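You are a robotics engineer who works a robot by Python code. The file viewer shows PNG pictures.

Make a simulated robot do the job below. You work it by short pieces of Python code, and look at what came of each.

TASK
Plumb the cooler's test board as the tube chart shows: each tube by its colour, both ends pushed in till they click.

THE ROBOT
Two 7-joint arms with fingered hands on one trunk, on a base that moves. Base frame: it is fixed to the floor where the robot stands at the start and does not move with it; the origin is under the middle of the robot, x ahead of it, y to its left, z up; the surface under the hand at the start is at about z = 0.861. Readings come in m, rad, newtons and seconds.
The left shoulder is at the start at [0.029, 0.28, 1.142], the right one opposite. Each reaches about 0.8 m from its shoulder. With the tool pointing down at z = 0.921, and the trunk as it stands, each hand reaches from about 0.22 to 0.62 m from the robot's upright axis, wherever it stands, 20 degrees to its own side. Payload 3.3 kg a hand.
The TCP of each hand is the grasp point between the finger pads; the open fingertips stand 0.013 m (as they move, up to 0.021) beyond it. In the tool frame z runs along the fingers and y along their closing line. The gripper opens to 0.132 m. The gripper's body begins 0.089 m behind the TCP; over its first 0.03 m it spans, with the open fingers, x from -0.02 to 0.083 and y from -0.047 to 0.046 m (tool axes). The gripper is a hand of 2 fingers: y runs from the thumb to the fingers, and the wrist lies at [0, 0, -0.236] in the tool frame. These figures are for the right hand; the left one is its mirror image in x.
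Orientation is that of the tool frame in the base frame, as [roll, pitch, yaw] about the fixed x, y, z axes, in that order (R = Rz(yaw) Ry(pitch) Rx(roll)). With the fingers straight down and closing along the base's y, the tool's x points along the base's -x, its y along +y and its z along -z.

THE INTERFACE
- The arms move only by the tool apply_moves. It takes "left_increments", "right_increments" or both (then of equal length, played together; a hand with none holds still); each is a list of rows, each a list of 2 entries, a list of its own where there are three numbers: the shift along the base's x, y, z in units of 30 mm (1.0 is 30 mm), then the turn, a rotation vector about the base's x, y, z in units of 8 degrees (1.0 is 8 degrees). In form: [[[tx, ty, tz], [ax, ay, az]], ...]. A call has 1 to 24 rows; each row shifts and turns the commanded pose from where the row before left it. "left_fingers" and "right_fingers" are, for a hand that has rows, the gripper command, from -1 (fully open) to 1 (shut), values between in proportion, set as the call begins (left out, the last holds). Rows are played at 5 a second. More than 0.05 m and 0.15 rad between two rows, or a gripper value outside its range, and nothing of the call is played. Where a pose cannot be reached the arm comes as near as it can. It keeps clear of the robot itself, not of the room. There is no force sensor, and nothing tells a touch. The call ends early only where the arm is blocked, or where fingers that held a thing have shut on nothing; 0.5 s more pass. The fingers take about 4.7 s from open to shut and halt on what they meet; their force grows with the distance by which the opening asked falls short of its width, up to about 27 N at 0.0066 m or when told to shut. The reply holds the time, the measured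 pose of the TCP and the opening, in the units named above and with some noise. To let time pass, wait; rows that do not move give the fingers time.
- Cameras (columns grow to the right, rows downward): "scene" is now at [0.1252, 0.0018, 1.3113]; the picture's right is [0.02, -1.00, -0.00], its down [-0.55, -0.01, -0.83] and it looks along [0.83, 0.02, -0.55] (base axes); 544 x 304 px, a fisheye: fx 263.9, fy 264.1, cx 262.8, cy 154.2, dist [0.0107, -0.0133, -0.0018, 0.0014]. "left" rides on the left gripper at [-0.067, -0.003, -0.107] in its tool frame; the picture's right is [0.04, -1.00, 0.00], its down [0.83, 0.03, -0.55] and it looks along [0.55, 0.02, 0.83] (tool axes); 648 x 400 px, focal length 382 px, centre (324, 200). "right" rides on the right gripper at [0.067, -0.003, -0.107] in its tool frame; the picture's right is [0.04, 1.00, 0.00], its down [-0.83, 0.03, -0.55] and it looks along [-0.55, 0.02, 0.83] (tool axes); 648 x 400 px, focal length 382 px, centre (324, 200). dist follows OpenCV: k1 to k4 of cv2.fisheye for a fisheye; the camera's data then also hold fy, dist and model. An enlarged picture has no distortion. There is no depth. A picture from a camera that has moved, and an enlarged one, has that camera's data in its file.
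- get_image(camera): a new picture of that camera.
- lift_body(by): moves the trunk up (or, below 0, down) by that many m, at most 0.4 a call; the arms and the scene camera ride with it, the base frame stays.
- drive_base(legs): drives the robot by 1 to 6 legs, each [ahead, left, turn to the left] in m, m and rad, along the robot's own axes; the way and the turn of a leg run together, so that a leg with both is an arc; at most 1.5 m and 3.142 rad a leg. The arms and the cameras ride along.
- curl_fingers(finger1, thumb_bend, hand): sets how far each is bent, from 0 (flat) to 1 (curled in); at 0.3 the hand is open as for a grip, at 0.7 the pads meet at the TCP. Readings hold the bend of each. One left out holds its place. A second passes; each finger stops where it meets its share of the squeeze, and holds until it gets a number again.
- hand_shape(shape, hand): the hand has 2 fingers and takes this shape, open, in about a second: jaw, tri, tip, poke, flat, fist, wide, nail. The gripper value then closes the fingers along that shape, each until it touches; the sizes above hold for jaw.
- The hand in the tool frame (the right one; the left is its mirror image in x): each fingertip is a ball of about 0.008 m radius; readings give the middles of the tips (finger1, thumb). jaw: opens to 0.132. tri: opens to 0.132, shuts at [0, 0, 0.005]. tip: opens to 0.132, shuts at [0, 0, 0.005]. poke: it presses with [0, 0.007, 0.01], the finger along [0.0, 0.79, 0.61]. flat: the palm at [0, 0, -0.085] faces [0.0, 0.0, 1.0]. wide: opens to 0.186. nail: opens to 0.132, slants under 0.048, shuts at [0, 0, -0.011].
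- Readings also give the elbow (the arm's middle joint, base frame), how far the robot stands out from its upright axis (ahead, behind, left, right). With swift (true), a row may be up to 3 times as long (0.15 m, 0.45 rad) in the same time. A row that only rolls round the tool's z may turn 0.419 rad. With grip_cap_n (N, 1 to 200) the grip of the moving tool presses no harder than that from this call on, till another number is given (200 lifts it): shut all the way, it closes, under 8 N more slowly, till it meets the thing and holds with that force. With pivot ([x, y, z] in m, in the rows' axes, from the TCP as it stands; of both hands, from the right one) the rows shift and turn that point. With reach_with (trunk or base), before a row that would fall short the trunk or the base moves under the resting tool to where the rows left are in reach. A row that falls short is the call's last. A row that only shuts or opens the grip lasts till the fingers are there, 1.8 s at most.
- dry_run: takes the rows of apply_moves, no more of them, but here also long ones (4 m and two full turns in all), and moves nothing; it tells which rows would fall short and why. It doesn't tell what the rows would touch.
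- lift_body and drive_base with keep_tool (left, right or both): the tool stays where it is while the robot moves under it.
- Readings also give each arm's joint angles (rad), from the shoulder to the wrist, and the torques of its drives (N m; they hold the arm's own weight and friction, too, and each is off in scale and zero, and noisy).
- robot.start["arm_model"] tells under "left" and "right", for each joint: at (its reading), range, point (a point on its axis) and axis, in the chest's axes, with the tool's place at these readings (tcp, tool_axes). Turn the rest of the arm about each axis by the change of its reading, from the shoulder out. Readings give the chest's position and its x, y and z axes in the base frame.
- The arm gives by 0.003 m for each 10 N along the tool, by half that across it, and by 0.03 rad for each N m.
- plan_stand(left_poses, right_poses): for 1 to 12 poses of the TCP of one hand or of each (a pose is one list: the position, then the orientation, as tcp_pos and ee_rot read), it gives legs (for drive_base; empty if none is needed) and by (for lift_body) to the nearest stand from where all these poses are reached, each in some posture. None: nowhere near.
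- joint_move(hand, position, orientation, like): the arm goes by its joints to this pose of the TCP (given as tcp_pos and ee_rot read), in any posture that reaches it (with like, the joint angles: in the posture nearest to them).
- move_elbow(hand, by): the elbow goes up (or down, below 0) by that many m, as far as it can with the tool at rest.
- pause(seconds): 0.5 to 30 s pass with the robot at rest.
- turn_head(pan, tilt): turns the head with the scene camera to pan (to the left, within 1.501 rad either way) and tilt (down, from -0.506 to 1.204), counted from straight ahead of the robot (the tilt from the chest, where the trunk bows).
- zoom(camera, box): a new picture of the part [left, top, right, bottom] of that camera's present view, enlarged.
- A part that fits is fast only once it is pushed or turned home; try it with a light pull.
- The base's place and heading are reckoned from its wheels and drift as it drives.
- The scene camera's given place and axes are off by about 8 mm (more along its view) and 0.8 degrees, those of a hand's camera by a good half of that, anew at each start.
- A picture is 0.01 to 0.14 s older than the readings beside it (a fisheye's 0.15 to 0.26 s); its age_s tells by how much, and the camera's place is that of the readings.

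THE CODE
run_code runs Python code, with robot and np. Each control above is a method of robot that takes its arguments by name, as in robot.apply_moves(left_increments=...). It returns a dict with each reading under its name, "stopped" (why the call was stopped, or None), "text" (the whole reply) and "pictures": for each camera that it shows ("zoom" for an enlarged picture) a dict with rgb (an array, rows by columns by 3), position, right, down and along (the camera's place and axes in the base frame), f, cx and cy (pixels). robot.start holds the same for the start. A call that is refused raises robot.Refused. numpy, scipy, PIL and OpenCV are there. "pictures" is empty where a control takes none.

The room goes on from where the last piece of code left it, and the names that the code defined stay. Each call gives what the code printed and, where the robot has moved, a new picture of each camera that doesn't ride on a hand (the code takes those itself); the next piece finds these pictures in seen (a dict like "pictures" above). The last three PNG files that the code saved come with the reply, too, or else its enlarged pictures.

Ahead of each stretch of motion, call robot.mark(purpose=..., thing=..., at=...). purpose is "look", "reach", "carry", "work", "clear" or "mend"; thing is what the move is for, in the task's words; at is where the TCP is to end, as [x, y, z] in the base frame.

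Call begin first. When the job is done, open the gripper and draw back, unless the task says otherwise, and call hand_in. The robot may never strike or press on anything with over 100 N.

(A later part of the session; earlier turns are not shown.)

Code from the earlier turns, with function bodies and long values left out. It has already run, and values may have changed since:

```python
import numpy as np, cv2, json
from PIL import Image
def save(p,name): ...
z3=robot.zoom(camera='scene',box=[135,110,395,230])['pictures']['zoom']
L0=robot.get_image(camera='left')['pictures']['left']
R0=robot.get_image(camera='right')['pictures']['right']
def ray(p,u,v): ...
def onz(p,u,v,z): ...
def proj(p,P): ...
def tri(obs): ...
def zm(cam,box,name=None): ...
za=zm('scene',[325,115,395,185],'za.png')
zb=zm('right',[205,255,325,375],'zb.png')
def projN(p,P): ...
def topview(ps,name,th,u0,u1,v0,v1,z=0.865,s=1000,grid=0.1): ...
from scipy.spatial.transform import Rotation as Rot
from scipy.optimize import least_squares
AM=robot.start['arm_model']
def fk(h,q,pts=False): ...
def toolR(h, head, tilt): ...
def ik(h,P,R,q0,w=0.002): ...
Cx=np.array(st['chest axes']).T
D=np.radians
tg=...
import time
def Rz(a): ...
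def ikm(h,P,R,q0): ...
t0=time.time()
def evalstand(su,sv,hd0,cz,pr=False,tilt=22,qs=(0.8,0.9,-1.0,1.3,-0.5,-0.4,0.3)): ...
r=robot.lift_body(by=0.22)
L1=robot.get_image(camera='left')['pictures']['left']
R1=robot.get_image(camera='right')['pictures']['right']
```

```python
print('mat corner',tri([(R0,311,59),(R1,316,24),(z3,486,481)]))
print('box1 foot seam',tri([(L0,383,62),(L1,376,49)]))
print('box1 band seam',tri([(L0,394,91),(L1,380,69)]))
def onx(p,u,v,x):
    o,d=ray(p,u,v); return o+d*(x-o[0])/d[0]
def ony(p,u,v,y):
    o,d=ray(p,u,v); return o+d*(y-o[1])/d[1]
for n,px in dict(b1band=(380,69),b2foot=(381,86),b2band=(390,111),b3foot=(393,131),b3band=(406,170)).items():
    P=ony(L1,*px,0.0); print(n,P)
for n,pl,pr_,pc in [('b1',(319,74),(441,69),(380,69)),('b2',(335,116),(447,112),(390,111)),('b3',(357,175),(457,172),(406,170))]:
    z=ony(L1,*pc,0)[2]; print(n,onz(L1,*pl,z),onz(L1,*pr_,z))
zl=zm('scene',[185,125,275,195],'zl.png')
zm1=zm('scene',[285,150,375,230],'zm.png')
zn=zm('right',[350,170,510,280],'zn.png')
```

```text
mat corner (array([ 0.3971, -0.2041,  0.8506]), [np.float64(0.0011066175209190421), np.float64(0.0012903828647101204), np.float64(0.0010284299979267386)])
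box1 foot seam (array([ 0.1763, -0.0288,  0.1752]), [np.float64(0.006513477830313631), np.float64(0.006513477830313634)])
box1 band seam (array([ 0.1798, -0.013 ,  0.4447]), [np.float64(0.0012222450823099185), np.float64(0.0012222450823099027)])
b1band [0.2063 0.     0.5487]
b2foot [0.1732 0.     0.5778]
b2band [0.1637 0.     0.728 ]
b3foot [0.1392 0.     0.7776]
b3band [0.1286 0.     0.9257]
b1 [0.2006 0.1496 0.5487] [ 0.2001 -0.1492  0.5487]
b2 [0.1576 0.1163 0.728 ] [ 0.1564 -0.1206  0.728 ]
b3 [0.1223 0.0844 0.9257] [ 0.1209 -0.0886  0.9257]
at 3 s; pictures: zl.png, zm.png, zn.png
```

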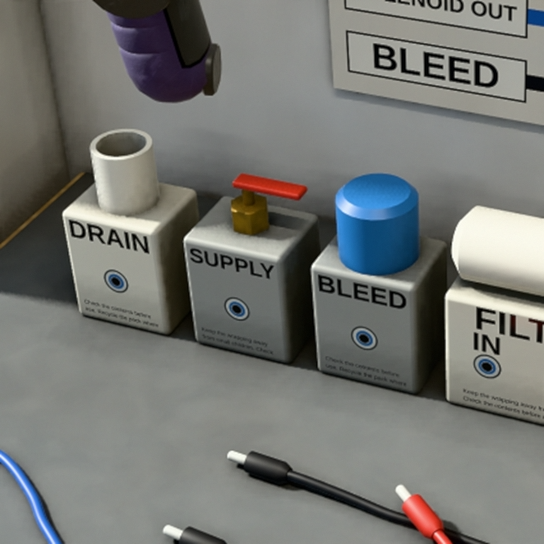

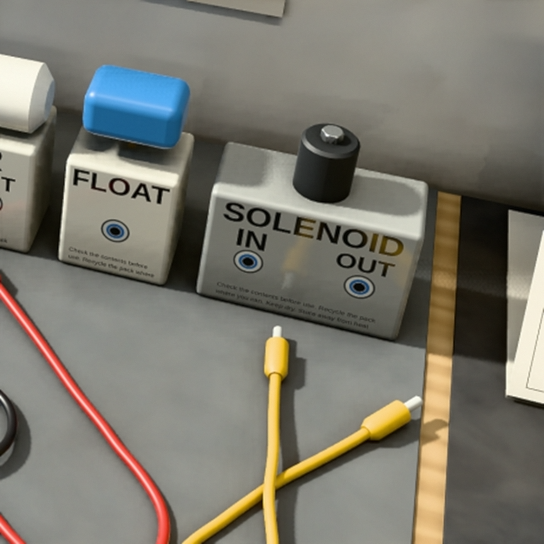

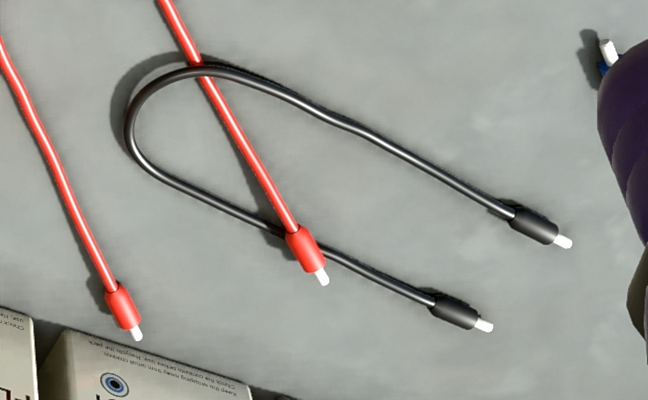

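```python
robot.mark(purpose='reach',thing='black tube',at=[0.53,-0.24,1.40])
r=robot.drive_base(legs=[[0.193,0.078,-0.93]]); print(r['stopped'],r['robot x, y, heading'])
r=robot.turn_head(pan=0.92,tilt=0.88); print(r['text'])
S2=robot.get_image(camera='scene')['pictures']['scene']
L2=robot.get_image(camera='left')['pictures']['left']; save(L2,'l.png')
R2=robot.get_image(camera='right')['pictures']['right']; save(R2,'r.png')
```

```text
None [0.2023, -0.0123, -0.938]
t: 7.5
left_tcp_pos: [0.5357, -0.2429, 1.4001]
left_ee_rot: [-3.139, 0.018, 2.203]
left_finger_gap: 0.1321
left_shape: jaw
left_bend: [0.3, 0.3]
left_fingertips: [[0.0, 0.0737, 0.0054], [0.0, -0.0749, 0.005]]
left_joint angles: [2.789, -0.159, -2.557, 1.222, -0.981, 1.478, -1.95]
left_joint torques: [8.67, 3.98, 0.29, -4.69, -0.11, 0.01, 0.06]
left_elbow: [0.4619, -0.0023, 1.6216]
right_tcp_pos: [0.2623, -0.4195, 1.3999]
right_ee_rot: [-3.14, -0.002, 2.206]
right_finger_gap: 0.132
right_shape: jaw
right_bend: [0.3, 0.3]
right_fingertips: [[-0.0005, 0.0746, 0.0049], [-0.0013, -0.0739, 0.0052]]
right_joint angles: [2.794, -0.049, -2.532, 1.281, -1.396, 1.408, 0.77]
right_joint torques: [8.29, 3.2, 0.45, -3.59, -0.13, 0.01, 0.19]
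right_elbow: [0.0859, -0.2788, 1.627]
trunk travel left (down, up): [-0.644, 0.117]
robot x, y, heading: [0.2022, -0.0121, -0.938]
stands out: [0.47, 0.298, 0.339, 0.34]
chest position: [0.2059, -0.0183, 1.3614]
chest axes: [[0.5919, -0.806, -0.0053], [0.806, 0.5919, 0.0002], [0.003, -0.0044, 1.0]]
head pan, tilt: [0.92, 0.88]
at 8 s; pictures: scene, l.png, r.png
```

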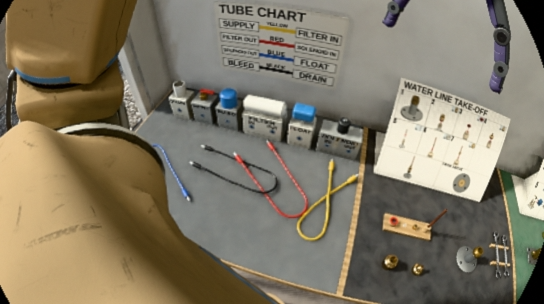

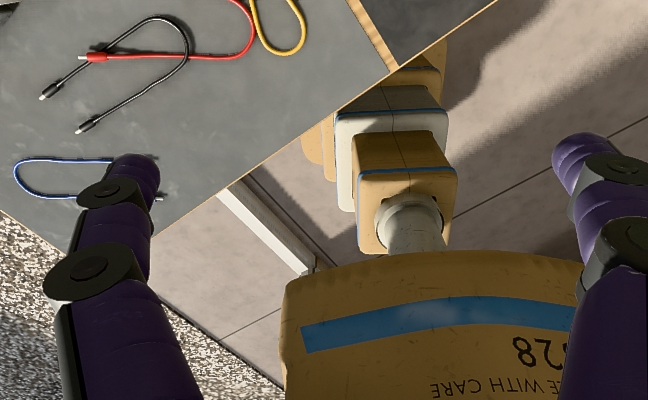

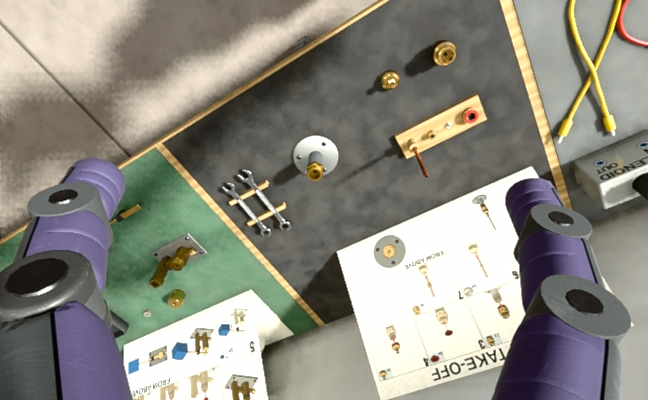

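```python
def zat(cam,full,P,half,name=None):
    c=proj(full,P); h,w=full['rgb'].shape[:2]
    hx=half*(w/h if cam!='scene' else 1)
    cx=np.clip(c[0],hx,w-hx); cy=np.clip(c[1],half,h-half)
    return zm(cam,[cx-hx,cy-half,cx+hx,cy+half],name)
def port_px(p,guess,rad):
    im=p['rgb'].astype(float); b=im[...,2]-im[...,0]
    yy,xx=np.mgrid[:b.shape[0],:b.shape[1]]
    m=np.hypot(xx-guess[0],yy-guess[1])<rad
    b=cv2.GaussianBlur(b,(0,0),1.0)
    thr=0.5*(b[m].max()+np.median(b[m]))
    k=((b>thr)&m).astype('u1')
    n,lab,stt,cen=cv2.connectedComponentsWithStats(k)
    i=1+np.argmax(stt[1:,4]); cs,_=cv2.findContours((lab==i).astype('u1'),cv2.RETR_EXTERNAL,cv2.CHAIN_APPROX_NONE)
    hull=cv2.convexHull(cs[0]); mk=np.zeros_like(k); cv2.fillPoly(mk,[hull],1)
    cs,_=cv2.findContours(mk,cv2.RETR_EXTERNAL,cv2.CHAIN_APPROX_NONE)
    return cv2.fitEllipse(cs[0])
y1=zm('scene',[165,75,245,155],'y1.png'); y2=zm('scene',[238,90,328,180],'y2.png'); y3=zm('scene',[300,115,380,195]); y4=zm('scene',[180,130,250,200],'y4.png')
Image.fromarray(np.hstack([y1['rgb'],y2['rgb']])).save('y1.png');Image.fromarray(np.hstack([y3['rgb'],y4['rgb']])).save('y2.png')
y5=zm('left',[20,40,182,140],'y4.png')
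```

```text
at 8 s; pictures: y1.png, y2.png, y4.png
```

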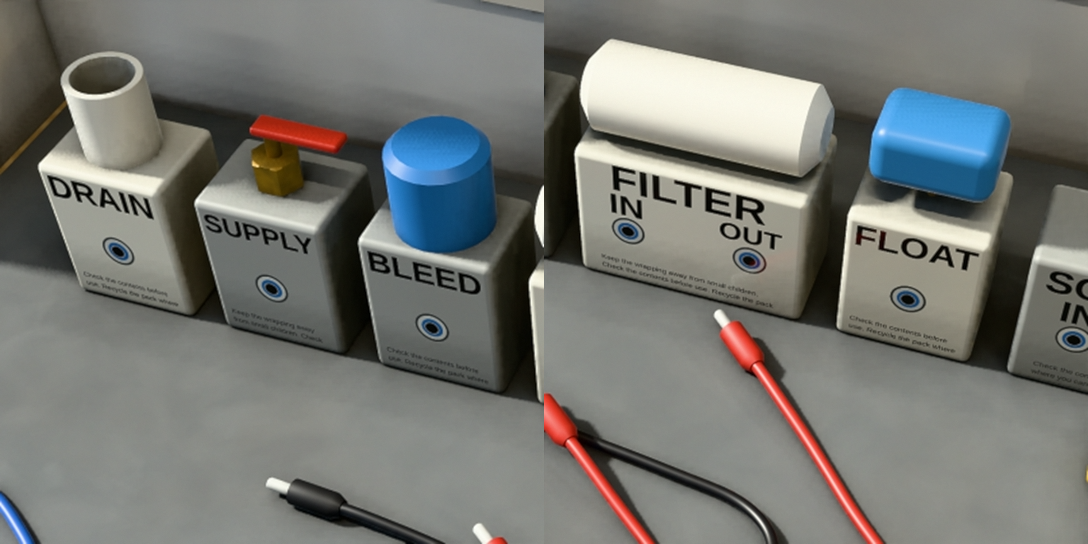

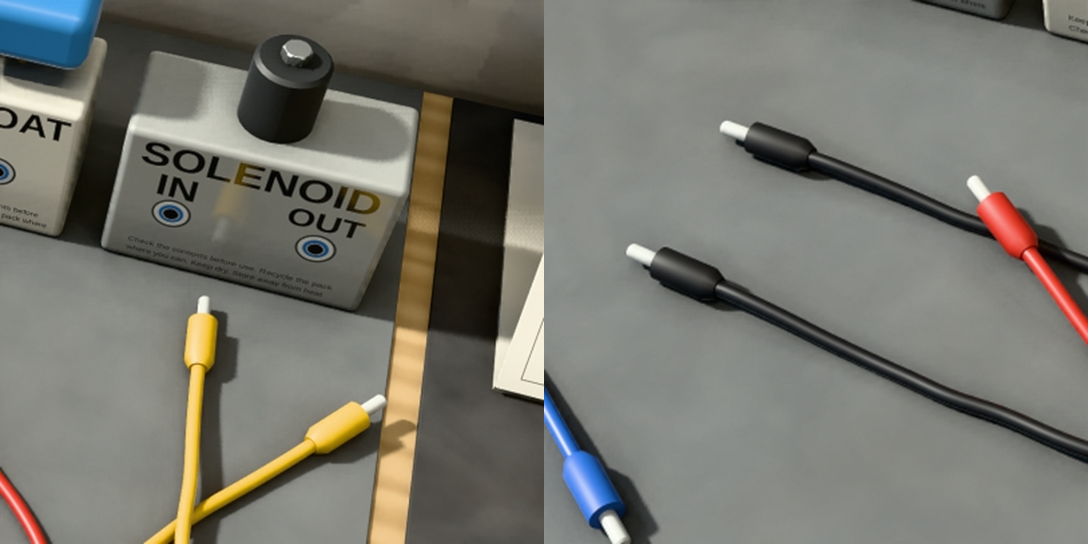

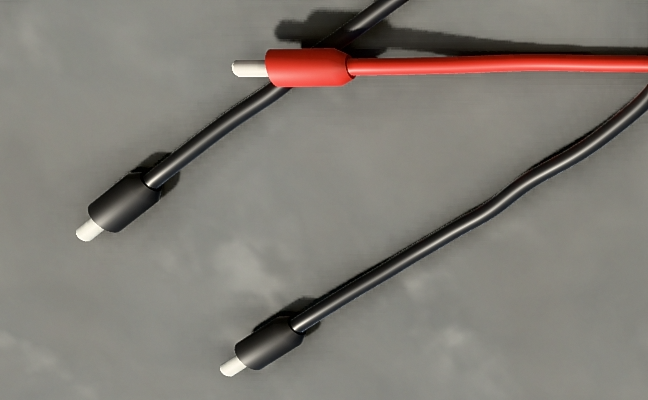

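```python
for n,o in dict(near_tip=[(y4,630-544,251),(y5,224,371)],near_back=[(y4,720-544,289),(y5,295,326)],far_tip=[(y4,723-544,127),(y5,81,236)],far_back=[(y4,813-544,160),(y5,149,182)],
   red_tip=[(y4,974-544,180),(y5,234,69)],red_back=[(y4,1029-544,254),(y5,351,67)]).items():
    print(n,*tri(o),onz(*o[0],0.858),onz(*o[1],0.858))
obsS={'drain':(y1,118,251),'sup':(y1,271,289),'bleed':(y1,432,327),'fin':(y2,628-544,231),'fout':(y2,749-544,260),'flo':(y2,907-544,298),'sin':(y3,171,213),'sout':(y3,315,248)}
PS={}
for n,(p,u,v) in obsS.items():
    e=port_px(p,(u,v),18); obsS[n]=(p,*e[0]); PS[n]=onz(p,*e[0],0.886); print(n,np.round(e[0],1),np.round(e[1],1),PS[n])
A=np.array(list(PS.values())); d=np.linalg.svd(A-A.mean(0))[2][0]; d*=np.sign(d[1]); TH=np.arctan2(-d[0],d[1]); print(TH)
U=np.array([np.cos(TH),np.sin(TH),0]);V=np.array([-np.sin(TH),np.cos(TH),0]);Z=np.array([0,0,1.])
print(A@U,A@V)
print('sin',tri([obsS['sin'],(za,106,203),(zb,397,294),(zm1,248,262)]))
```

```text
near_tip [0.8015 0.1951 0.8451] [np.float64(0.00757631707976365), np.float64(0.00757631707976372)] [0.799  0.1968 0.858 ] [0.7916 0.1779 0.858 ]
near_back [0.7802 0.154  0.8458] [np.float64(0.007484970976370949), np.float64(0.007484970976370701)] [0.7784 0.1564 0.858 ] [0.7712 0.1384 0.858 ]
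far_tip [0.871  0.165  0.8452] [np.float64(0.0075147977048681475), np.float64(0.007514797704868247)] [0.8676 0.167  0.858 ] [0.8594 0.1486 0.858 ]
far_back [0.8517 0.1231 0.8449] [np.float64(0.0069503166944315155), np.float64(0.006950316694431256)] [0.8477 0.1252 0.858 ] [0.8409 0.1082 0.858 ]
red_tip [0.8304 0.0498 0.8547] [np.float64(0.0072987289226512835), np.float64(0.0072987289226511135)] [0.835  0.0545 0.858 ] [0.8235 0.0414 0.858 ]
red_back [0.7925 0.0246 0.8506] [np.float64(0.007803204380359625), np.float64(0.007803204380359793)] [0.7942 0.0294 0.858 ] [0.7843 0.0141 0.858 ]
drain [118.3 250.4] [11.6 23.9] [1.0231 0.2689 0.886 ]
sup [271.8 288. ] [12.7 22.8] [0.9893 0.1764 0.886 ]
bleed [432.1 327.1] [13.9 22.7] [0.9556 0.0842 0.886 ]
fin [ 83.9 230.6] [14.2 21.5] [ 0.9244 -0.0007  0.886 ]
fout [204.3 259.5] [14.8 20.7] [ 0.9    -0.0684  0.886 ]
flo [363.8 298.8] [15.2 22.6] [ 0.8683 -0.1546  0.886 ]
sin [170.6 212.9] [16.3 24.1] [ 0.8372 -0.2401  0.886 ]
sout [315.2 248.1] [16.3 25.4] [ 0.8124 -0.3084  0.886 ]
-0.3499925219032217
[0.8689 0.8688 0.8688 0.8686 0.8689 0.8687 0.8688 0.8689] [ 0.6034  0.5049  0.4067  0.3163  0.2443  0.1525  0.0615 -0.0112]
sin (array([ 0.8268, -0.2294,  0.9007]), [np.float64(0.006142871705771306), np.float64(0.00480053397072743), np.float64(0.0033460851258796855), np.float64(0.004782463810301278)])
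at 8 s; pictures: none, as the robot has not moved
```

```python
ST=r
def pose(r=None):
    r=r or ST
    return np.array(r['left_tcp_pos']),Rot.from_euler('xyz',r['left_ee_rot']).as_matrix()
def chest(r=None):
    r=r or ST
    return np.array(r['chest position']),np.array(r['chest axes']).T
def B(P): P=np.array(P); return np.array([P@U,P@V,P[2]])
def W(u,v,z): return u*U+v*V+z*Z
TILT=D(22)
def ikw(P,R,q0):
    c,C=chest(); return ikm('left',C.T@(P-c),C.T@R,np.array(q0,float))
hd=D(64.5); Rg=toolR('left',hd,TILT); Pg=np.array([0.853,0.132,0.865]); Ppre=Pg-0.13*Rg[:,2]
c,C=chest(); qn=np.array(ST['left_joint angles'])
for q0 in [(0.8,0.9,-1.0,1.3,-0.5,-0.4,1.3),(1.5,1.1,-2.1,1.4,-1.1,-0.3,2.4)]:
    q,e,m=ikw(Ppre,Rg,q0); print(np.round(q,2),e,m, ikw(Pg,Rg,q))
    for s in np.linspace(0,1,9):
        p,R_,ps=fk('left',qn+(q-qn)*s,True); print('  ',B(C@p+c),B(C@ps[3]+c),B(C@ps[5]+c))
g=robot.get_image(camera='left'); print(g.keys())
```

```text
[ 1.73  1.07 -2.23  1.57 -1.36 -0.14  2.57] 0.00020263495182289205 0.10294177818512007 (array([ 1.2406,  1.0147, -2.0876,  1.1876, -1.0246, -0.1739,  2.3391]), np.float64(3.487735982396244e-05), np.float64(0.44148986707349414))
   [ 0.5839 -0.0422  1.4014] [0.4355 0.1596 1.6212] [ 0.5803 -0.0388  1.6378]
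   [ 0.6386 -0.0292  1.3599] [0.4891 0.176  1.6085] [ 0.6385 -0.0163  1.596 ]
   [ 0.6876 -0.0063  1.3089] [0.5387 0.1956 1.5856] [0.6886 0.0107 1.5446]
   [0.7283 0.028  1.2506] [0.5814 0.2191 1.5541] [0.7283 0.0431 1.4865]
   [0.7585 0.0744 1.1884] [0.6151 0.2469 1.5167] [0.7562 0.0809 1.4246]
   [0.7763 0.1328 1.1261] [0.6381 0.2788 1.4763] [0.7714 0.1242 1.3623]
   [0.7809 0.2025 1.0685] [0.6494 0.3144 1.4361] [0.7738 0.1724 1.3028]
   [0.7722 0.2818 1.0201] [0.6491 0.3528 1.3994] [0.764  0.2248 1.2493]
   [0.7515 0.368  0.9854] [0.6378 0.3926 1.3692] [0.7431 0.28   1.2046]
[ 1.73  1.07 -2.24  1.57 -1.36 -0.14  2.57] 0.00020005988467105483 0.10442148374290139 (array([ 1.2406,  1.0147, -2.0876,  1.1876, -1.0246, -0.1739,  2.3391]), np.float64(3.4876743393675166e-05), np.float64(0.4414948880322598))
   [ 0.5839 -0.0422  1.4014] [0.4355 0.1596 1.6212] [ 0.5803 -0.0388  1.6378]
   [ 0.6386 -0.0292  1.36  ] [0.489  0.176  1.6085] [ 0.6385 -0.0163  1.596 ]
   [ 0.6877 -0.0062  1.309 ] [0.5386 0.1956 1.5856] [0.6886 0.0108 1.5447]
   [0.7285 0.0282 1.2507] [0.5813 0.2191 1.5543] [0.7283 0.0432 1.4866]
   [0.7586 0.0746 1.1885] [0.615  0.2469 1.5169] [0.7562 0.081  1.4248]
   [0.7765 0.133  1.1263] [0.638  0.2788 1.4765] [0.7714 0.1243 1.3624]
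   [0.781  0.2027 1.0686] [0.6493 0.3144 1.4364] [0.7739 0.1725 1.3029]
   [0.7723 0.2819 1.0201] [0.6491 0.3527 1.3996] [0.764  0.2249 1.2494]
   [0.7515 0.368  0.9854] [0.6379 0.3924 1.3694] [0.7431 0.28   1.2046]
dict_keys(['stopped', 'text', 'taken', 'pictures'])
at 8 s; pictures: none, as the robot has not moved
```

```python
def fwd(hd): return np.array([np.cos(hd),np.sin(hd),0])
Ppre=Pg+0.10*Z-0.02*fwd(hd)
q,e,m=ikw(Ppre,Rg,(1.2,1.1,-2.0,1.4,-1.1,-0.3,2.3)); print(q,e,m)
robot.mark(purpose='reach',thing='black tube',at=Ppre.tolist())
ST=robot.joint_move(hand='left',position=Ppre.tolist(),orientation=Rot.from_matrix(Rg).as_euler('xyz').tolist(),like=q.tolist()); print(ST['text'])
L3=robot.get_image(camera='left')['pictures']['left']; save(L3,'l.png')
print(pose()[0]-Ppre,Rot.from_matrix(pose()[1]@Rg.T).as_rotvec())
a=np.array([np.r_[p['position'],p['along'],p['right']] for p in [robot.get_image(camera='left')['pictures']['left'] for i in range(6)]]); print(a.std(0))
```

```text
[ 1.6429  1.1277 -2.2015  1.5068 -1.3034 -0.1795  2.4685] 0.00016095578055915836 0.16264623263030709
t: 12.6
left_tcp_pos: [0.8441, 0.1124, 0.9658]
left_ee_rot: [3.139, -0.383, 1.123]
left_finger_gap: 0.1321
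left_shape: jaw
left_bend: [0.3, 0.3]
left_fingertips: [[0.0, 0.0737, 0.0054], [0.0, -0.0749, 0.005]]
left_joint angles: [1.6, 1.157, -2.112, 1.527, -1.347, -0.216, 2.464]
left_joint torques: [8.03, -0.49, 4.32, -0.57, -0.56, -0.12, 0.06]
left_elbow: [0.7284, 0.1736, 1.353]
right_tcp_pos: [0.2625, -0.4181, 1.4011]
right_ee_rot: [-3.14, -0.002, 2.206]
right_finger_gap: 0.132
right_shape: jaw
right_bend: [0.3, 0.3]
right_fingertips: [[-0.0005, 0.0746, 0.0049], [-0.0013, -0.0739, 0.0052]]
right_joint angles: [2.794, -0.045, -2.532, 1.281, -1.4, 1.407, 0.764]
right_joint torques: [8.45, 3.39, 0.37, -3.66, -0.1, 0.04, 0.19]
right_elbow: [0.0854, -0.2756, 1.6267]
trunk travel left (down, up): [-0.644, 0.117]
robot x, y, heading: [0.2022, -0.0121, -0.938]
stands out: [0.411, 0.298, 0.642, 0.337]
chest position: [0.2073, -0.0158, 1.3612]
chest axes: [[0.5919, -0.806, -0.0052], [0.806, 0.5919, -0.0019], [0.0046, -0.0031, 1.0]]
head pan, tilt: [0.92, 0.88]
[-0.0003 -0.0015  0.0008] [-0.0019 -0.0017 -0.0037]
[0. 0. 0. 0. 0. 0. 0. 0. 0.]
at 13 s; pictures: scene, l.png
```

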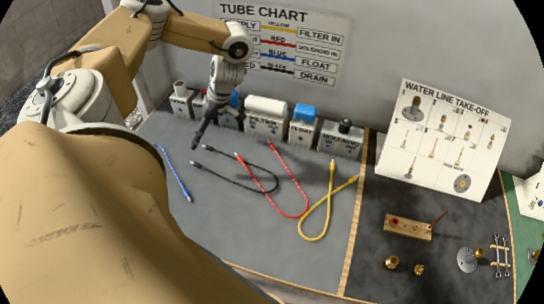

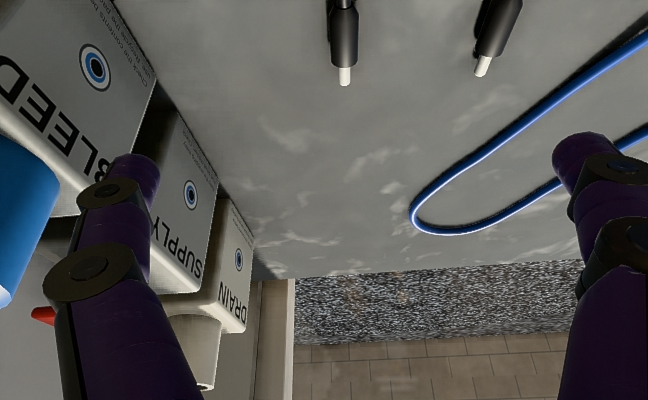

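```python
a1=zm('left',[265,0,427,100]); a2=zm('left',[410,0,572,100]); a3=zm('left',[35,30,156,105]); a4=zm('left',[130,170,300,275])
def mont(ps,name,cols=2):
    ims=[p['rgb'] if isinstance(p,dict) else p for p in ps]; H=max(i.shape[0] for i in ims); Wd=max(i.shape[1] for i in ims)
    rows=-(-len(ims)//cols); o=np.zeros((rows*H,cols*Wd,3),'u1')
    for k,i in enumerate(ims): o[k//cols*H:k//cols*H+i.shape[0],k%cols*Wd:k%cols*Wd+i.shape[1]]=i
    Image.fromarray(o).save(name)
mont([a1,a2,a3,a4],'m.png')
s1=zm('scene',[165,85,250,170],'s.png')
P,R_=pose(); print(R_.T@(L3['position']-P),R_.T@L3['right'],R_.T@L3['down'],R_.T@L3['along'])
P,R_=pose(r); print(R_.T@(L2['position']-P),R_.T@L2['right'],R_.T@L2['down'],R_.T@L2['along'])
P,R_=pose(robot.start); print(R_.T@(L0['position']-P),R_.T@L0['right'],R_.T@L0['down'],R_.T@L0['along'])
print(s1['position'],S2['position'],s1['along'],S2['along'])
```

```text
[-0.0657 -0.0042 -0.1062] [ 0.0406 -0.9992 -0.0004] [ 0.8334  0.0341 -0.5516] [0.5512 0.0221 0.8341]
[-0.0658 -0.0028 -0.1078] [ 0.0399 -0.9992 -0.0014] [ 0.8323  0.034  -0.5533] [0.5529 0.0209 0.833 ]
[-0.0644 -0.0013 -0.1057] [ 0.0403 -0.9992  0.0005] [ 0.8335  0.0333 -0.5515] [0.551  0.0226 0.8341]
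[ 0.2974 -0.026   1.5049] [ 0.2949 -0.028   1.5051] [ 0.6352 -0.0099 -0.7722] [ 0.6365 -0.009  -0.7712]
at 13 s; pictures: m.png, s.png
```

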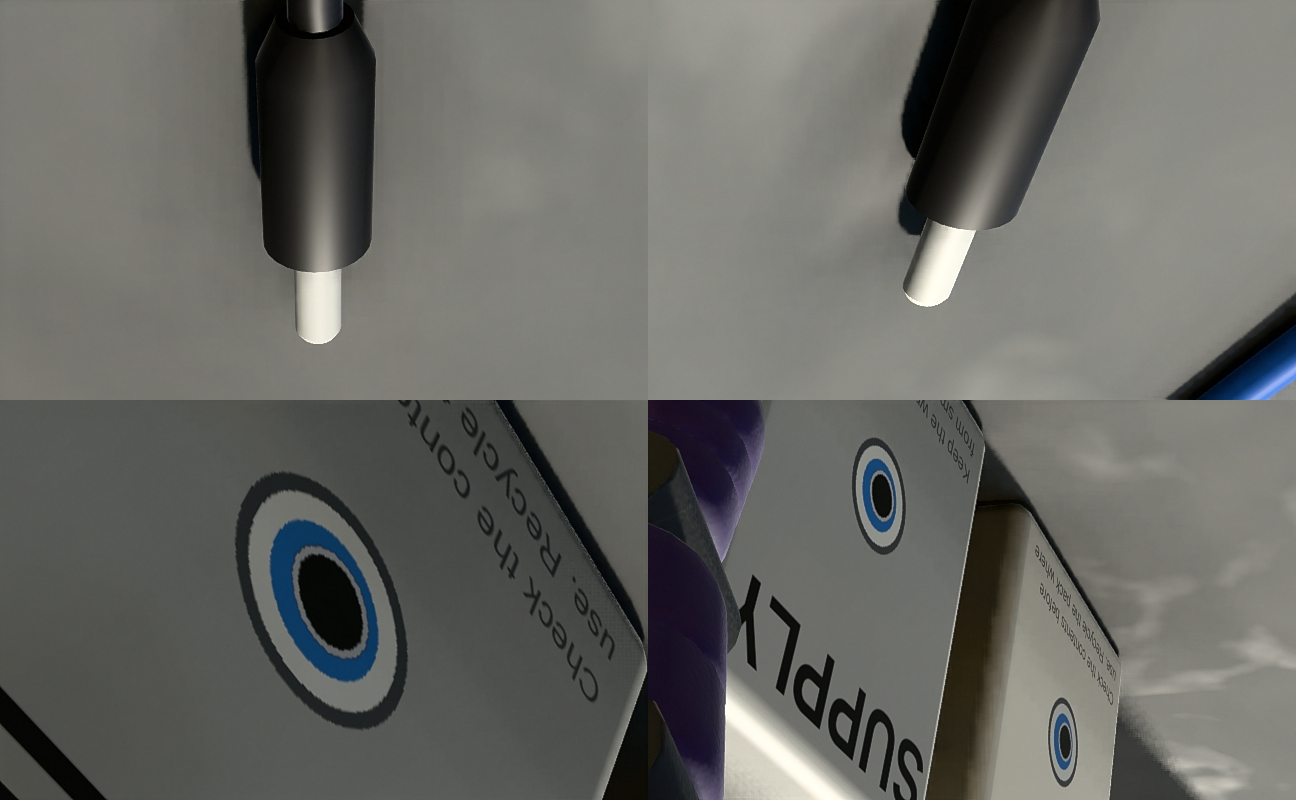

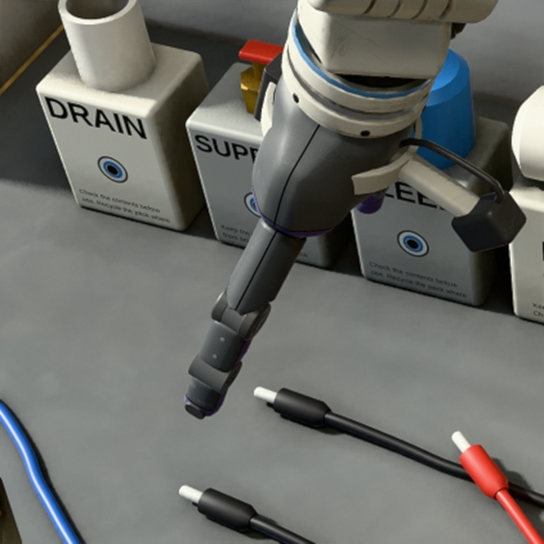

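```python
MT=np.array([-0.0665,-0.003,-0.107])
_M=np.array([[0.0403,-0.9992,-0.0004],[0.8331,0.0338,-0.5521],[0.5517,0.0219,0.8337]]).T
u_,_,v_=np.linalg.svd(_M); MR=u_@v_
def camR(p): return np.stack([p['right'],p['down'],p['along']],1)
def toolof(p):
    R=camR(p)@MR.T; u_,_,v_=np.linalg.svd(R); R=u_@v_; return p['position']-R@MT,R
def circ(p,C,rad,im,col=(0,255,0),n=None):
    d=(C-p['position']) if n is None else np.array(n,float); d=d/np.linalg.norm(d); a=np.cross(d,[0.3,0.2,1]); a/=np.linalg.norm(a); b=np.cross(d,a)
    pts=np.array([proj(p,C+rad*(np.cos(t)*a+np.sin(t)*b)) for t in np.linspace(0,6.2832,48)])
    cv2.polylines(im,[np.round(pts*8).astype('i4')],True,col,1,cv2.LINE_AA,3)
f1=zm('left',[40,130,202,230]); f2=zm('left',[486,110,648,210])
ims=[]
for p,t in zip((f1,f2),ST['left_fingertips']):
    P,R_=toolof(p); im=np.clip(p['rgb'].astype(float)*1.6,0,255).astype('u1'); circ(p,P+R_@t,0.008,im); ims.append(im)
mont(ims,'m.png'); print(toolof(L3)[0]-Ppre)
print('far',tri([(y5,83,234),(a1,319,326)]),tri([(y5,149,182),(a1,314,16)]))
print('near',tri([(y5,226,370),(a2,926-648,290)]))
print(onz(s1,256,392,.858),onz(y4,723-544,127,.858),onz(s1,113,169,.886),PS['drain'])
```

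```text
[-0.0009 -0.0002  0.0003]
far (array([0.8274, 0.0995, 0.9323]), [np.float64(0.0024363478641090757), np.float64(0.0024363478641092552)]) (array([0.8287, 0.0974, 0.8839]), [np.float64(0.005034111523042056), np.float64(0.005034111523042061)])
near (array([0.7826, 0.1589, 0.8865]), [np.float64(0.002349022171934968), np.float64(0.002349022171935005)])
[0.869  0.1659 0.858 ] [0.8676 0.167  0.858 ] [1.0245 0.2669 0.886 ] [1.0231 0.2689 0.886 ]
at 13 s; pictures: m.png
```

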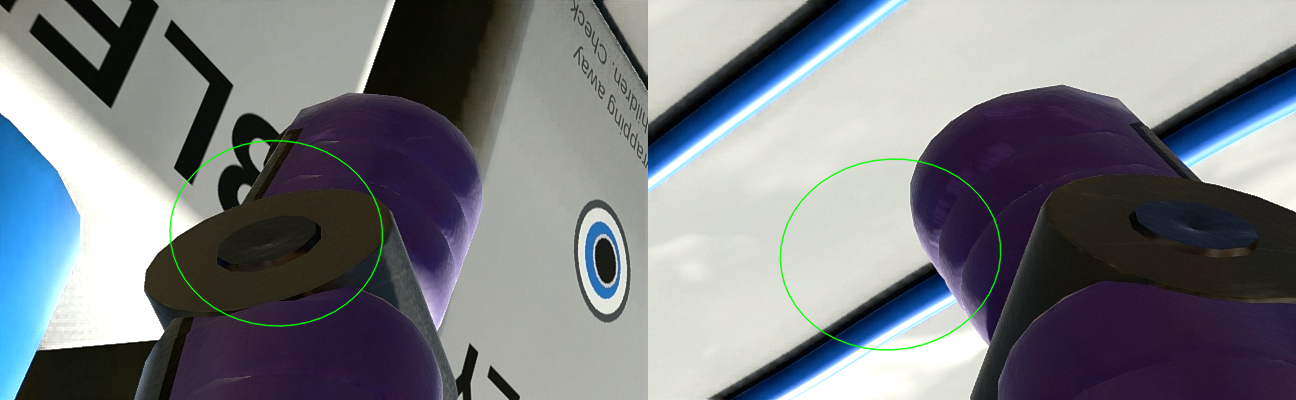

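```python
CAL={'L':np.zeros(6),'S':np.zeros(6)}
def fix(p,cam='L',cal=None,dv=None):
    c=(CAL[cam] if cal is None else cal); c=c if dv is None else c+dv
    R=camR(p); q=dict(p); q['position']=p['position']+R@c[:3]; R=R@cv2.Rodrigues(np.array(c[3:],float))[0]
    q['right'],q['down'],q['along']=R.T; return q
OBS=[] # cam, view id, picture, name, u, v, sigma(rad)
def add(cam,view,p,name,u,v,sg=None): OBS.append((cam,view,{k:x for k,x in p.items() if k!='rgb'},name,u,v,sg or 0.0008))
for n,(u,v),p in [('drain',(118,251),y1),('sup',(271.5,288.5),y1),('bleed',(432,327),y1),('fin',(84,231),y2),('fout',(204.5,260),y2),('flo',(363.5,298.5),y2),('sin',(171,213),y3),('sout',(315,248),y3)]: add('S','S2',p,n,u,v)
add('S','S2',y4,'ktn',630-544,251,.0015); add('S','S2',y4,'ktf',723-544,127,.0015); add('S','S2',y4,'kbf',813-544,160,.002); add('S','S2',y4,'kbn',720-544,289,.002); add('S','S2',y4,'xrt',974-544,181,.002)
add('L','L2',y5,'ktn',224,371,.0015); add('L','L2',y5,'ktf',82,235,.0015); add('L','L2',y5,'kbf',149,182,.002); add('L','L2',y5,'kbn',295,326,.002); add('L','L2',y5,'xrt',235,69,.002)
add('L','L3',a1,'ktf',319,328,.002); add('L','L3',a1,'kbf',314,15,.003); add('L','L3',a2,'ktn',925-648,292,.002)
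add('L','L3',a3,'bleed',330,202); add('L','L3',a4,'sup',882-648,97); add('L','L3',a4,'drain',1066-648,343)
FOBS=[(f1,np.array([0,0.0737,0.0054]),376,200,(0.003,0.01)),(f2,np.array([0,-0.0749,0.005]),375,200,(0.003,0.01))]
PN=['drain','sup','bleed','fin','fout','flo','sin','sout']; ZPRI=[]
def BA(pr=True):
    global PT,TH,U,V,ZT,DV
    free=sorted({o[3] for o in OBS if o[3] not in PN}); views=sorted({o[1] for o in OBS})
    x0=np.r_[CAL['L'],CAL['S'],TH,0.869,0.886,0.85,[PS[n]@V for n in PN]]
    for n in free:
        o=[o for o in OBS if o[3]==n][0]; x0=np.r_[x0,onz(fix(o[2],o[0]),o[4],o[5],0.858)]
    k0=len(x0); x0=np.r_[x0,np.zeros(6*len(views))]
    def unpack(x):
        th,u0,z0,zt=x[12:16]; Uu=fwd(th); Vv=fwd(th+np.pi/2)
        pts={n:u0*Uu+x[16+i]*Vv+z0*Z for i,n in enumerate(PN)}
        pts.update({n:x[24+3*i:27+3*i] for i,n in enumerate(free)})
        return pts,{v:x[k0+6*i:k0+6*i+6] for i,v in enumerate(views)}
    def f(x):
        pts,dv=unpack(x); cal={'L':x[:6],'S':x[6:12]}; res=[]
        for cam,view,p,n,u,v,sg in OBS: res+=list((proj(fix(p,cam,cal[cam],dv[view]),pts[n])-[u,v])/p['f']/sg)
        for p,t,u,v,sg in FOBS:
            P,R_=toolof(p); res+=list((proj(fix(p,'L',cal['L']),P+R_@t)-[u,v])/p['f']/np.array(sg))
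        res+=list(x[:3]/0.005)+list(x[3:6]/0.008)+list(x[6:9]/0.009)+list(x[9:12]/0.014)
        res+=[(pts[n][2]-x[15]-0.0075)/0.001 for n in free if n[0]=='k']
        res+=[(x[15]-z)/s for z,s in ZPRI]
        for v in views: res+=list(dv[v][:3]/0.0006)+list(dv[v][3:]/0.001)
        return np.array(res)
    s=least_squares(f,x0,x_scale=0.001,method='lm'); x=s.x; sd=np.sqrt(np.diag(np.linalg.inv(s.jac.T@s.jac)))
    CAL['L']=x[:6]; CAL['S']=x[6:12]; PT,DV=unpack(x); TH=x[12]; U=fwd(TH); V=fwd(TH+np.pi/2); ZT=x[15]
    if pr:
        print('L',x[:6],sd[:6]); print('S',x[6:12]); print('th,u,z,table',x[12:16],sd[12:16]); print('v',x[16:24]); print('chi2',2*s.cost,len(s.fun)-len(x),'max',np.abs(s.fun).max(),np.abs(s.fun).argmax()//2,len(OBS))
    return s
s=BA(); print({n:PT[n] for n in ('ktf','kbf','ktn','kbn')})
```

```text
L [-0.0098  0.003   0.0026 -0.0039  0.0005  0.0026] [0.0005 0.0011 0.0005 0.0046 0.0027 0.0043]
S [ 0.0032 -0.0017  0.0045 -0.0014  0.01    0.0003]
th,u,z,table [-0.3485  0.8577  0.9022  0.8602] [0.0077 0.0043 0.0024 0.0025]
v [ 0.5734  0.4792  0.3844  0.2973  0.2277  0.1391  0.0505 -0.0199]
chi2 7.544643434190662 29 max 1.9526025681234769 26 24
{'ktf': array([0.8589, 0.1507, 0.8677]), 'kbf': array([0.8406, 0.1109, 0.8677]), 'ktn': array([0.7922, 0.1803, 0.8678]), 'kbn': array([0.7722, 0.1413, 0.8677])}
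at 13 s; pictures: none, as the robot has not moved
```

```python
ZPRI=[(0.861,0.001)]; s=BA()
from scipy.interpolate import PchipInterpolator
CMD=[Ppre.copy(),hd,TILT]   # commanded TCP, heading, tilt
LOG=[]
def gcmd(gap): return float(1-2*gap/0.132)
def plan(wps,n=None,vmax=0.036,wmax=0.125,ease=True):
    pts=np.array([np.r_[CMD[0],CMD[1],CMD[2]]]+[np.r_[w[0],w[1],w[2] if len(w)>2 else TILT] for w in wps])
    d=np.diff(pts,axis=0); seg=np.maximum(np.maximum(np.linalg.norm(d[:,:3],axis=1)/vmax,np.hypot(d[:,3],d[:,4])/wmax),1e-3)
    s=np.r_[0,np.cumsum(seg)]; f=PchipInterpolator(s,pts)
    N=n or max(2,int(np.ceil(s[-1]+2)))
    while True:
        w=np.ones(N)
        if ease and N>=4: w[0]=w[-1]=0.4; w[1]=w[-2]=0.8
        X=f(np.r_[0,np.cumsum(w)]/w.sum()*s[-1]); rows=[]; ok=True
        for a,b in zip(X[:-1],X[1:]):
            rv=Rot.from_matrix(toolR('left',b[3],b[4])@toolR('left',a[3],a[4]).T).as_rotvec()
            if np.linalg.norm(b[:3]-a[:3])>0.048 or np.linalg.norm(rv)>0.147: ok=False
            rows.append([((b[:3]-a[:3])/0.03).tolist(),(rv/D(8)).tolist()])
        if ok: return rows,X
        N+=1
def go(wps,n=None,grip=None,cap=None,**kw):
    global ST
    rows,X=plan(wps,n,**kw)
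    for i in range(0,len(rows),24):
        a=dict(left_increments=rows[i:i+24])
        if grip is not None: a['left_fingers']=grip
        if cap is not None: a['grip_cap_n']=cap
        ST=robot.apply_moves(**a); x=X[min(i+24,len(rows))]; CMD[:]=[x[:3].copy(),x[3],x[4]]
        LOG.append((x,{k:v for k,v in ST.items() if k!='pictures'}))
        if ST['stopped']: print('STOPPED',ST['stopped'],ST['text']); raise RuntimeError('stopped')
    return rep()
def rep():
    global LP
    LP=robot.get_image(camera='left')['pictures']['left']; P,R_=pose(); P2,R2_=toolof(LP)
    print('t',ST['t'],'cmdB',B(CMD[0]),'err mm',np.round(B(P-CMD[0])*1e3,1),np.round(B(P2-CMD[0])*1e3,1),'rot',np.round(B(Rot.from_matrix(R2_@toolR('left',CMD[1],CMD[2]).T).as_rotvec()),3),'gap',ST['left_finger_gap'],'tips',ST['left_fingertips'],'\n   q',ST['left_joint angles'],'tau',ST['left_joint torques'])
    return LP
def grip(g,cap=None,n=1):
    global ST
    a=dict(left_increments=[[[0,0,0],[0,0,0]]]*n,left_fingers=g)
    if cap: a['grip_cap_n']=cap
    ST=robot.apply_moves(**a); print(ST['stopped']); return rep()
ax=PT['ktf']-PT['kbf']; hd=np.arctan2(ax[1],ax[0]); print(np.degrees(hd))
Cg=PT['ktf']-0.028*fwd(hd); Cg[2]=0.8705
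Pg=Cg-0.008*toolR('left',hd,TILT)[:,2]
robot.mark(purpose='reach',thing='black tube',at=Pg.tolist())
L4=go([(Pg+0.02*Z,hd)],n=14,grip=gcmd(0.034)); save(L4,'l.png'); print(ST['pictures'].keys())
b1=zm('left',[240,90,450,220],'z.png')
```

```text
L [-0.0097  0.0031  0.0026 -0.0041  0.0003  0.0028] [0.0005 0.0011 0.0005 0.0046 0.0026 0.0042]
S [ 0.003  -0.002   0.0058 -0.0015  0.01    0.0007]
th,u,z,table [-0.349   0.8572  0.9027  0.8609] [0.0075 0.004  0.0017 0.0009]
v [ 0.5731  0.4791  0.3846  0.2976  0.2281  0.1398  0.0513 -0.0189]
chi2 7.628205203289723 30 max 1.9439718926914047 26 24
65.31454975440896
t 15.7 cmdB [0.7531 0.404  0.8979] err mm [-0.7 -0.2 -0.5] [-1.   0.4 -0.7] rot [-0.     0.004  0.001] gap 0.0338 tips [[-0.0001, 0.0247, 0.0046], [-0.0002, -0.026, 0.0052]] 
   q [1.381, 1.068, -2.121, 1.346, -1.134, -0.199, 2.426] tau [8.83, 1.76, 3.47, -0.51, -0.52, -0.2, 0.08]
dict_keys([])
at 16 s; pictures: scene, l.png, z.png
```

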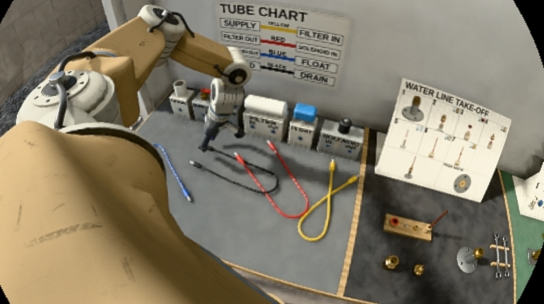

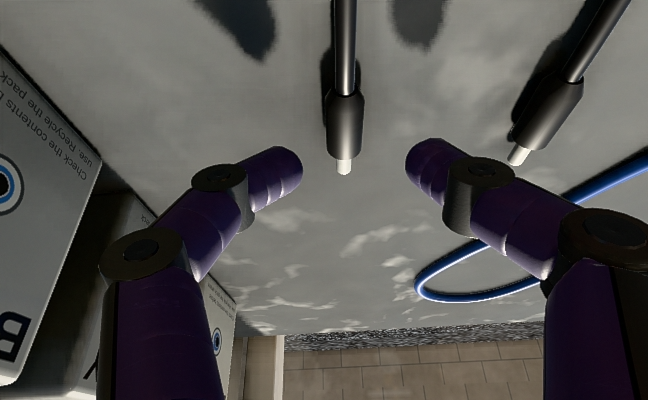

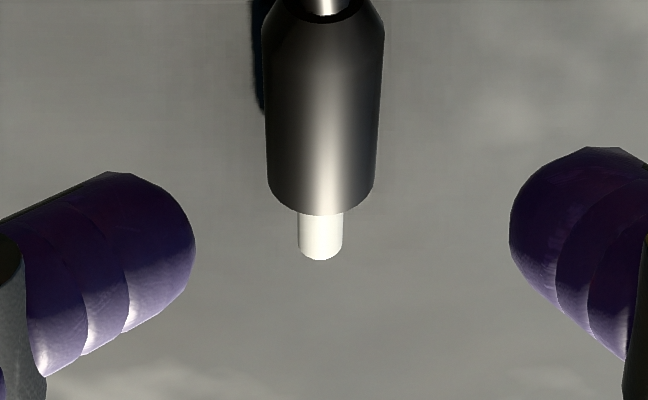

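```python
b2=zm('left',[470,70,632,170]); s2=zm('scene',[175,105,255,185],'s.png')
add('L','L4',b1,'ktf',320,247,.002); add('L','L4',b1,'kbf',324,0,.003)
FOBS+=[(b1,np.array([0,0.0247,0.0046]),120,252,(0.003,0.01)),(b1,np.array([0,-0.026,0.0052]),585,231,(0.003,0.01))]
ims=[]
for p in (b1,b2):
    P,R_=toolof(p); im=np.clip(p['rgb'].astype(float)*1.3,0,255).astype('u1'); q=fix(p)
    for t in ST['left_fingertips']: circ(q,P+R_@t,0.008,im)
    for n in ('ktf','ktn','kbf','kbn'): circ(q,PT[n],0.003,im,(255,0,0),fwd(hd))
    ims.append(im)
mont(ims,'m.png')
old=PT['ktf'].copy(); s=BA(); print(PT['ktf']-old,DV['L4']); ax=PT['ktf']-PT['kbf']; print(np.degrees(np.arctan2(ax[1],ax[0])),np.linalg.norm(ax))
```

```text
L [-0.0096  0.0031  0.0025 -0.0051 -0.0006  0.0033] [0.0004 0.0009 0.0004 0.0042 0.0023 0.0041]
S [ 0.0029 -0.0021  0.0053 -0.0013  0.0097  0.0021]
th,u,z,table [-0.3509  0.8565  0.9031  0.8612] [0.007  0.0037 0.0017 0.0009]
v [ 0.5754  0.4811  0.3865  0.2995  0.23    0.1417  0.0532 -0.017 ]
chi2 9.896154882004303 38 max 1.9262873314010525 30 26
[0.0005 0.0005 0.0003] [ 0.0001 -0.0004 -0.0001  0.0002  0.0001 -0.    ]
65.09362369974802 0.043707560139104006
at 16 s; pictures: s.png, m.png
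```

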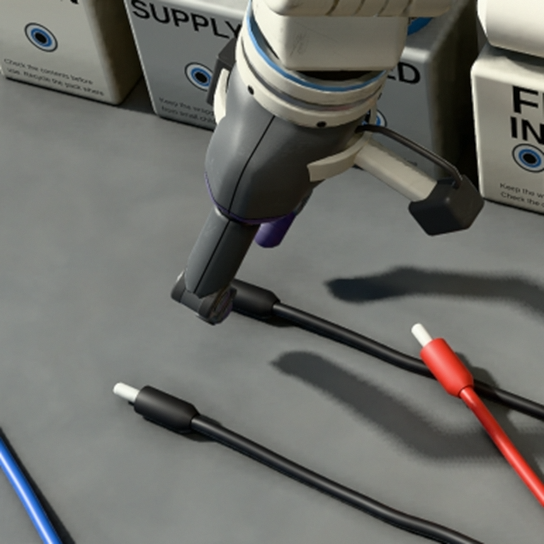

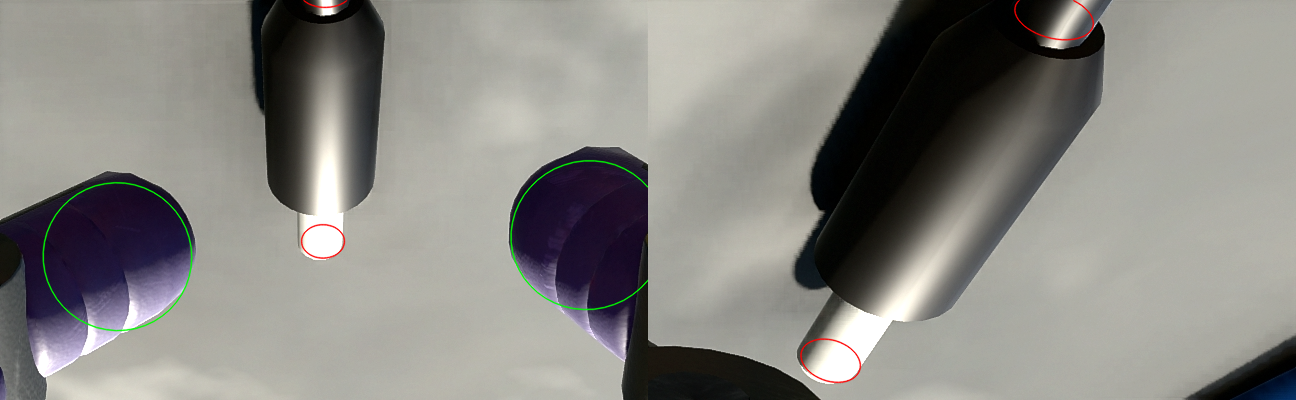

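```python
BALL=np.array([0,-0.0006,0.005])
Cg=PT['ktf']-0.028*fwd(hd); Cg[2]=0.870
err=toolof(L4)[0]-CMD[0]; err[2]=0
Pg=Cg-toolR('left',hd,TILT)@BALL-err
go([(Pg,hd)],n=4)
L5=grip(1.0); save(L5,'l.png'); c1=zm('left',[270,110,432,210],'z.png')
```

```text
t 17.0 cmdB [0.7542 0.4067 0.8746] err mm [-1.   0.4  2.9] [-1.   2.   2.2] rot [0.001 0.005 0.001] gap 0.0349 tips [[-0.0001, 0.0247, 0.0046], [-0.0002, -0.026, 0.0052]] 
   q [1.309, 1.023, -2.121, 1.257, -1.072, -0.175, 2.402] tau [7.26, 1.11, 2.8, -0.48, 0.32, 0.41, 0.03]
None
t 19.5 cmdB [0.7542 0.4067 0.8746] err mm [-3.3  1.5  3.8] [-4.   1.4  3.3] rot [0.001 0.01  0.002] gap 0.0083 tips [[-0.0004, 0.011, 0.0046], [0.0005, -0.0109, 0.0038]] 
   q [1.309, 1.021, -2.121, 1.253, -1.075, -0.169, 2.4] tau [8.63, 1.75, 3.82, -1.29, 1.69, -0.81, 0.12]
at 19 s; pictures: scene, l.png, z.png
```

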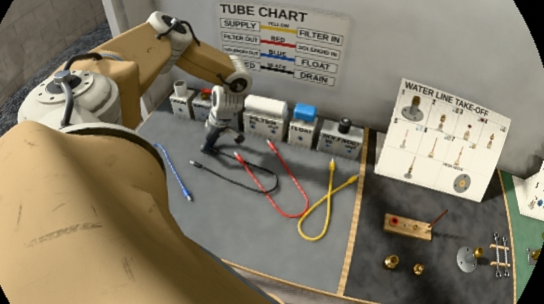

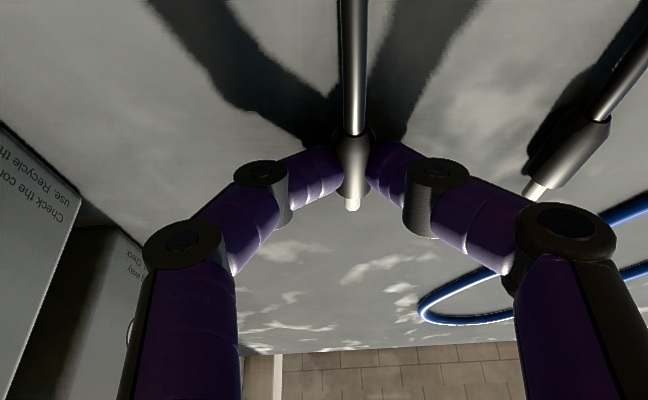

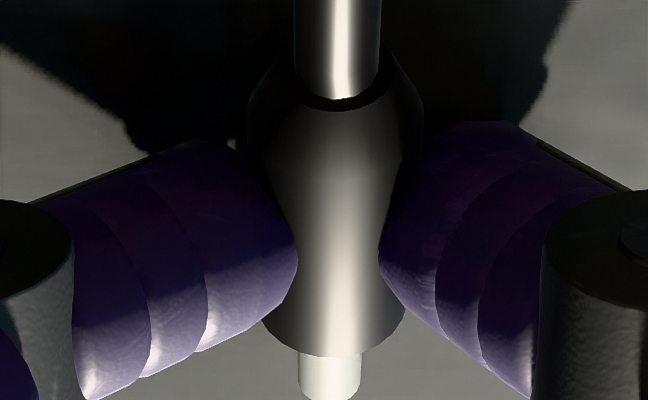

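```python
robot.mark(purpose='carry',thing='black tube',at=(PT['bleed']-0.05*U).tolist())
L6=go([(CMD[0]+0.04*Z,hd)],n=6); save(L6,'l.png'); c2=zm('left',[270,120,432,220],'z.png'); s3=zm('scene',[175,105,255,185],'s.png')
```

```text
STOPPED stopped in row 6 (left hand): the held thing left the tool; the commanded pose is now the measured one t: 21.3
left_tcp_pos: [0.8478, 0.1235, 0.9153]
left_ee_rot: [-3.137, -0.383, 1.143]
left_finger_gap: 0.0
left_shape: jaw
left_bend: [0.7, 0.7]
left_fingertips: [[0.0004, 0.0063, 0.0051], [-0.0003, -0.0062, 0.0035]]
left_joint angles: [1.415, 1.101, -2.087, 1.379, -1.194, -0.213, 2.416]
left_joint torques: [8.19, 0.93, 3.62, -0.92, -0.58, -0.09, 0.06]
left_elbow: [0.7304, 0.1597, 1.3238]
right_tcp_pos: [0.2627, -0.419, 1.4012]
right_ee_rot: [-3.14, -0.002, 2.206]
right_finger_gap: 0.132
right_shape: jaw
right_bend: [0.3, 0.3]
right_fingertips: [[-0.0005, 0.0746, 0.0049], [-0.0013, -0.0739, 0.0052]]
right_joint angles: [2.794, -0.045, -2.534, 1.283, -1.4, 1.408, 0.764]
right_joint torques: [8.38, 3.41, 0.43, -3.66, -0.12, 0.02, 0.2]
right_elbow: [0.0833, -0.2781, 1.6252]
left joints allow a turn about the tool's z of: [5.411, -0.698]
trunk travel left (down, up): [-0.643, 0.117]
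robot x, y, heading: [0.2021, -0.0121, -0.938]
stands out: [0.411, 0.298, 0.623, 0.337]
chest position: [0.2077, -0.0162, 1.3614]
chest axes: [[0.5919, -0.806, -0.0053], [0.806, 0.5919, -0.0019], [0.0047, -0.0031, 1.0]]
head pan, tilt: [0.92, 0.88]
stopped in row 6 (left hand): the held thing left the tool; the commanded pose is now the measured one
Traceback (most recent call last):
  File "code23", line 2, in <module>
    L6=go([(CMD[0]+0.04*Z,hd)],n=6); save(L6,'l.png'); c2=zm('left',[270,120,432,220],'z.png'); s3=zm('scene',[175,105,255,185],'s.png')
  File "code20", line 30, in go
    if ST['stopped']: print('STOPPED',ST['stopped'],ST['text']); raise RuntimeError('stopped')
                                                                 ^^^^^^^^^^^^^^^^^^^^^^^^^^^^^
RuntimeError: stopped
at 21 s; pictures: scene
```

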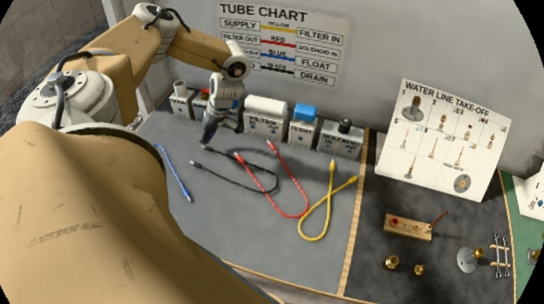

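```python
L6=rep(); save(L6,'l.png'); c2=zm('left',[270,120,432,220]); s3=zm('scene',[175,105,255,185],'s.png')
def bright(p,g=0.6): return (255*(p['rgb']/255.)**g).astype('u1')
mont([bright(c1),bright(c2)],'m.png')
```

```text
t 21.3 cmdB [0.7542 0.4067 0.9146] err mm [-0.5  0.7  0.7] [-0.  -0.3  0.3] rot [-0.001  0.002  0.001] gap 0.0 tips [[0.0004, 0.0063, 0.0051], [-0.0003, -0.0062, 0.0035]] 
   q [1.415, 1.101, -2.087, 1.379, -1.194, -0.213, 2.416] tau [8.19, 0.93, 3.62, -0.92, -0.58, -0.09, 0.06]
at 21 s; pictures: l.png, s.png, m.png
```

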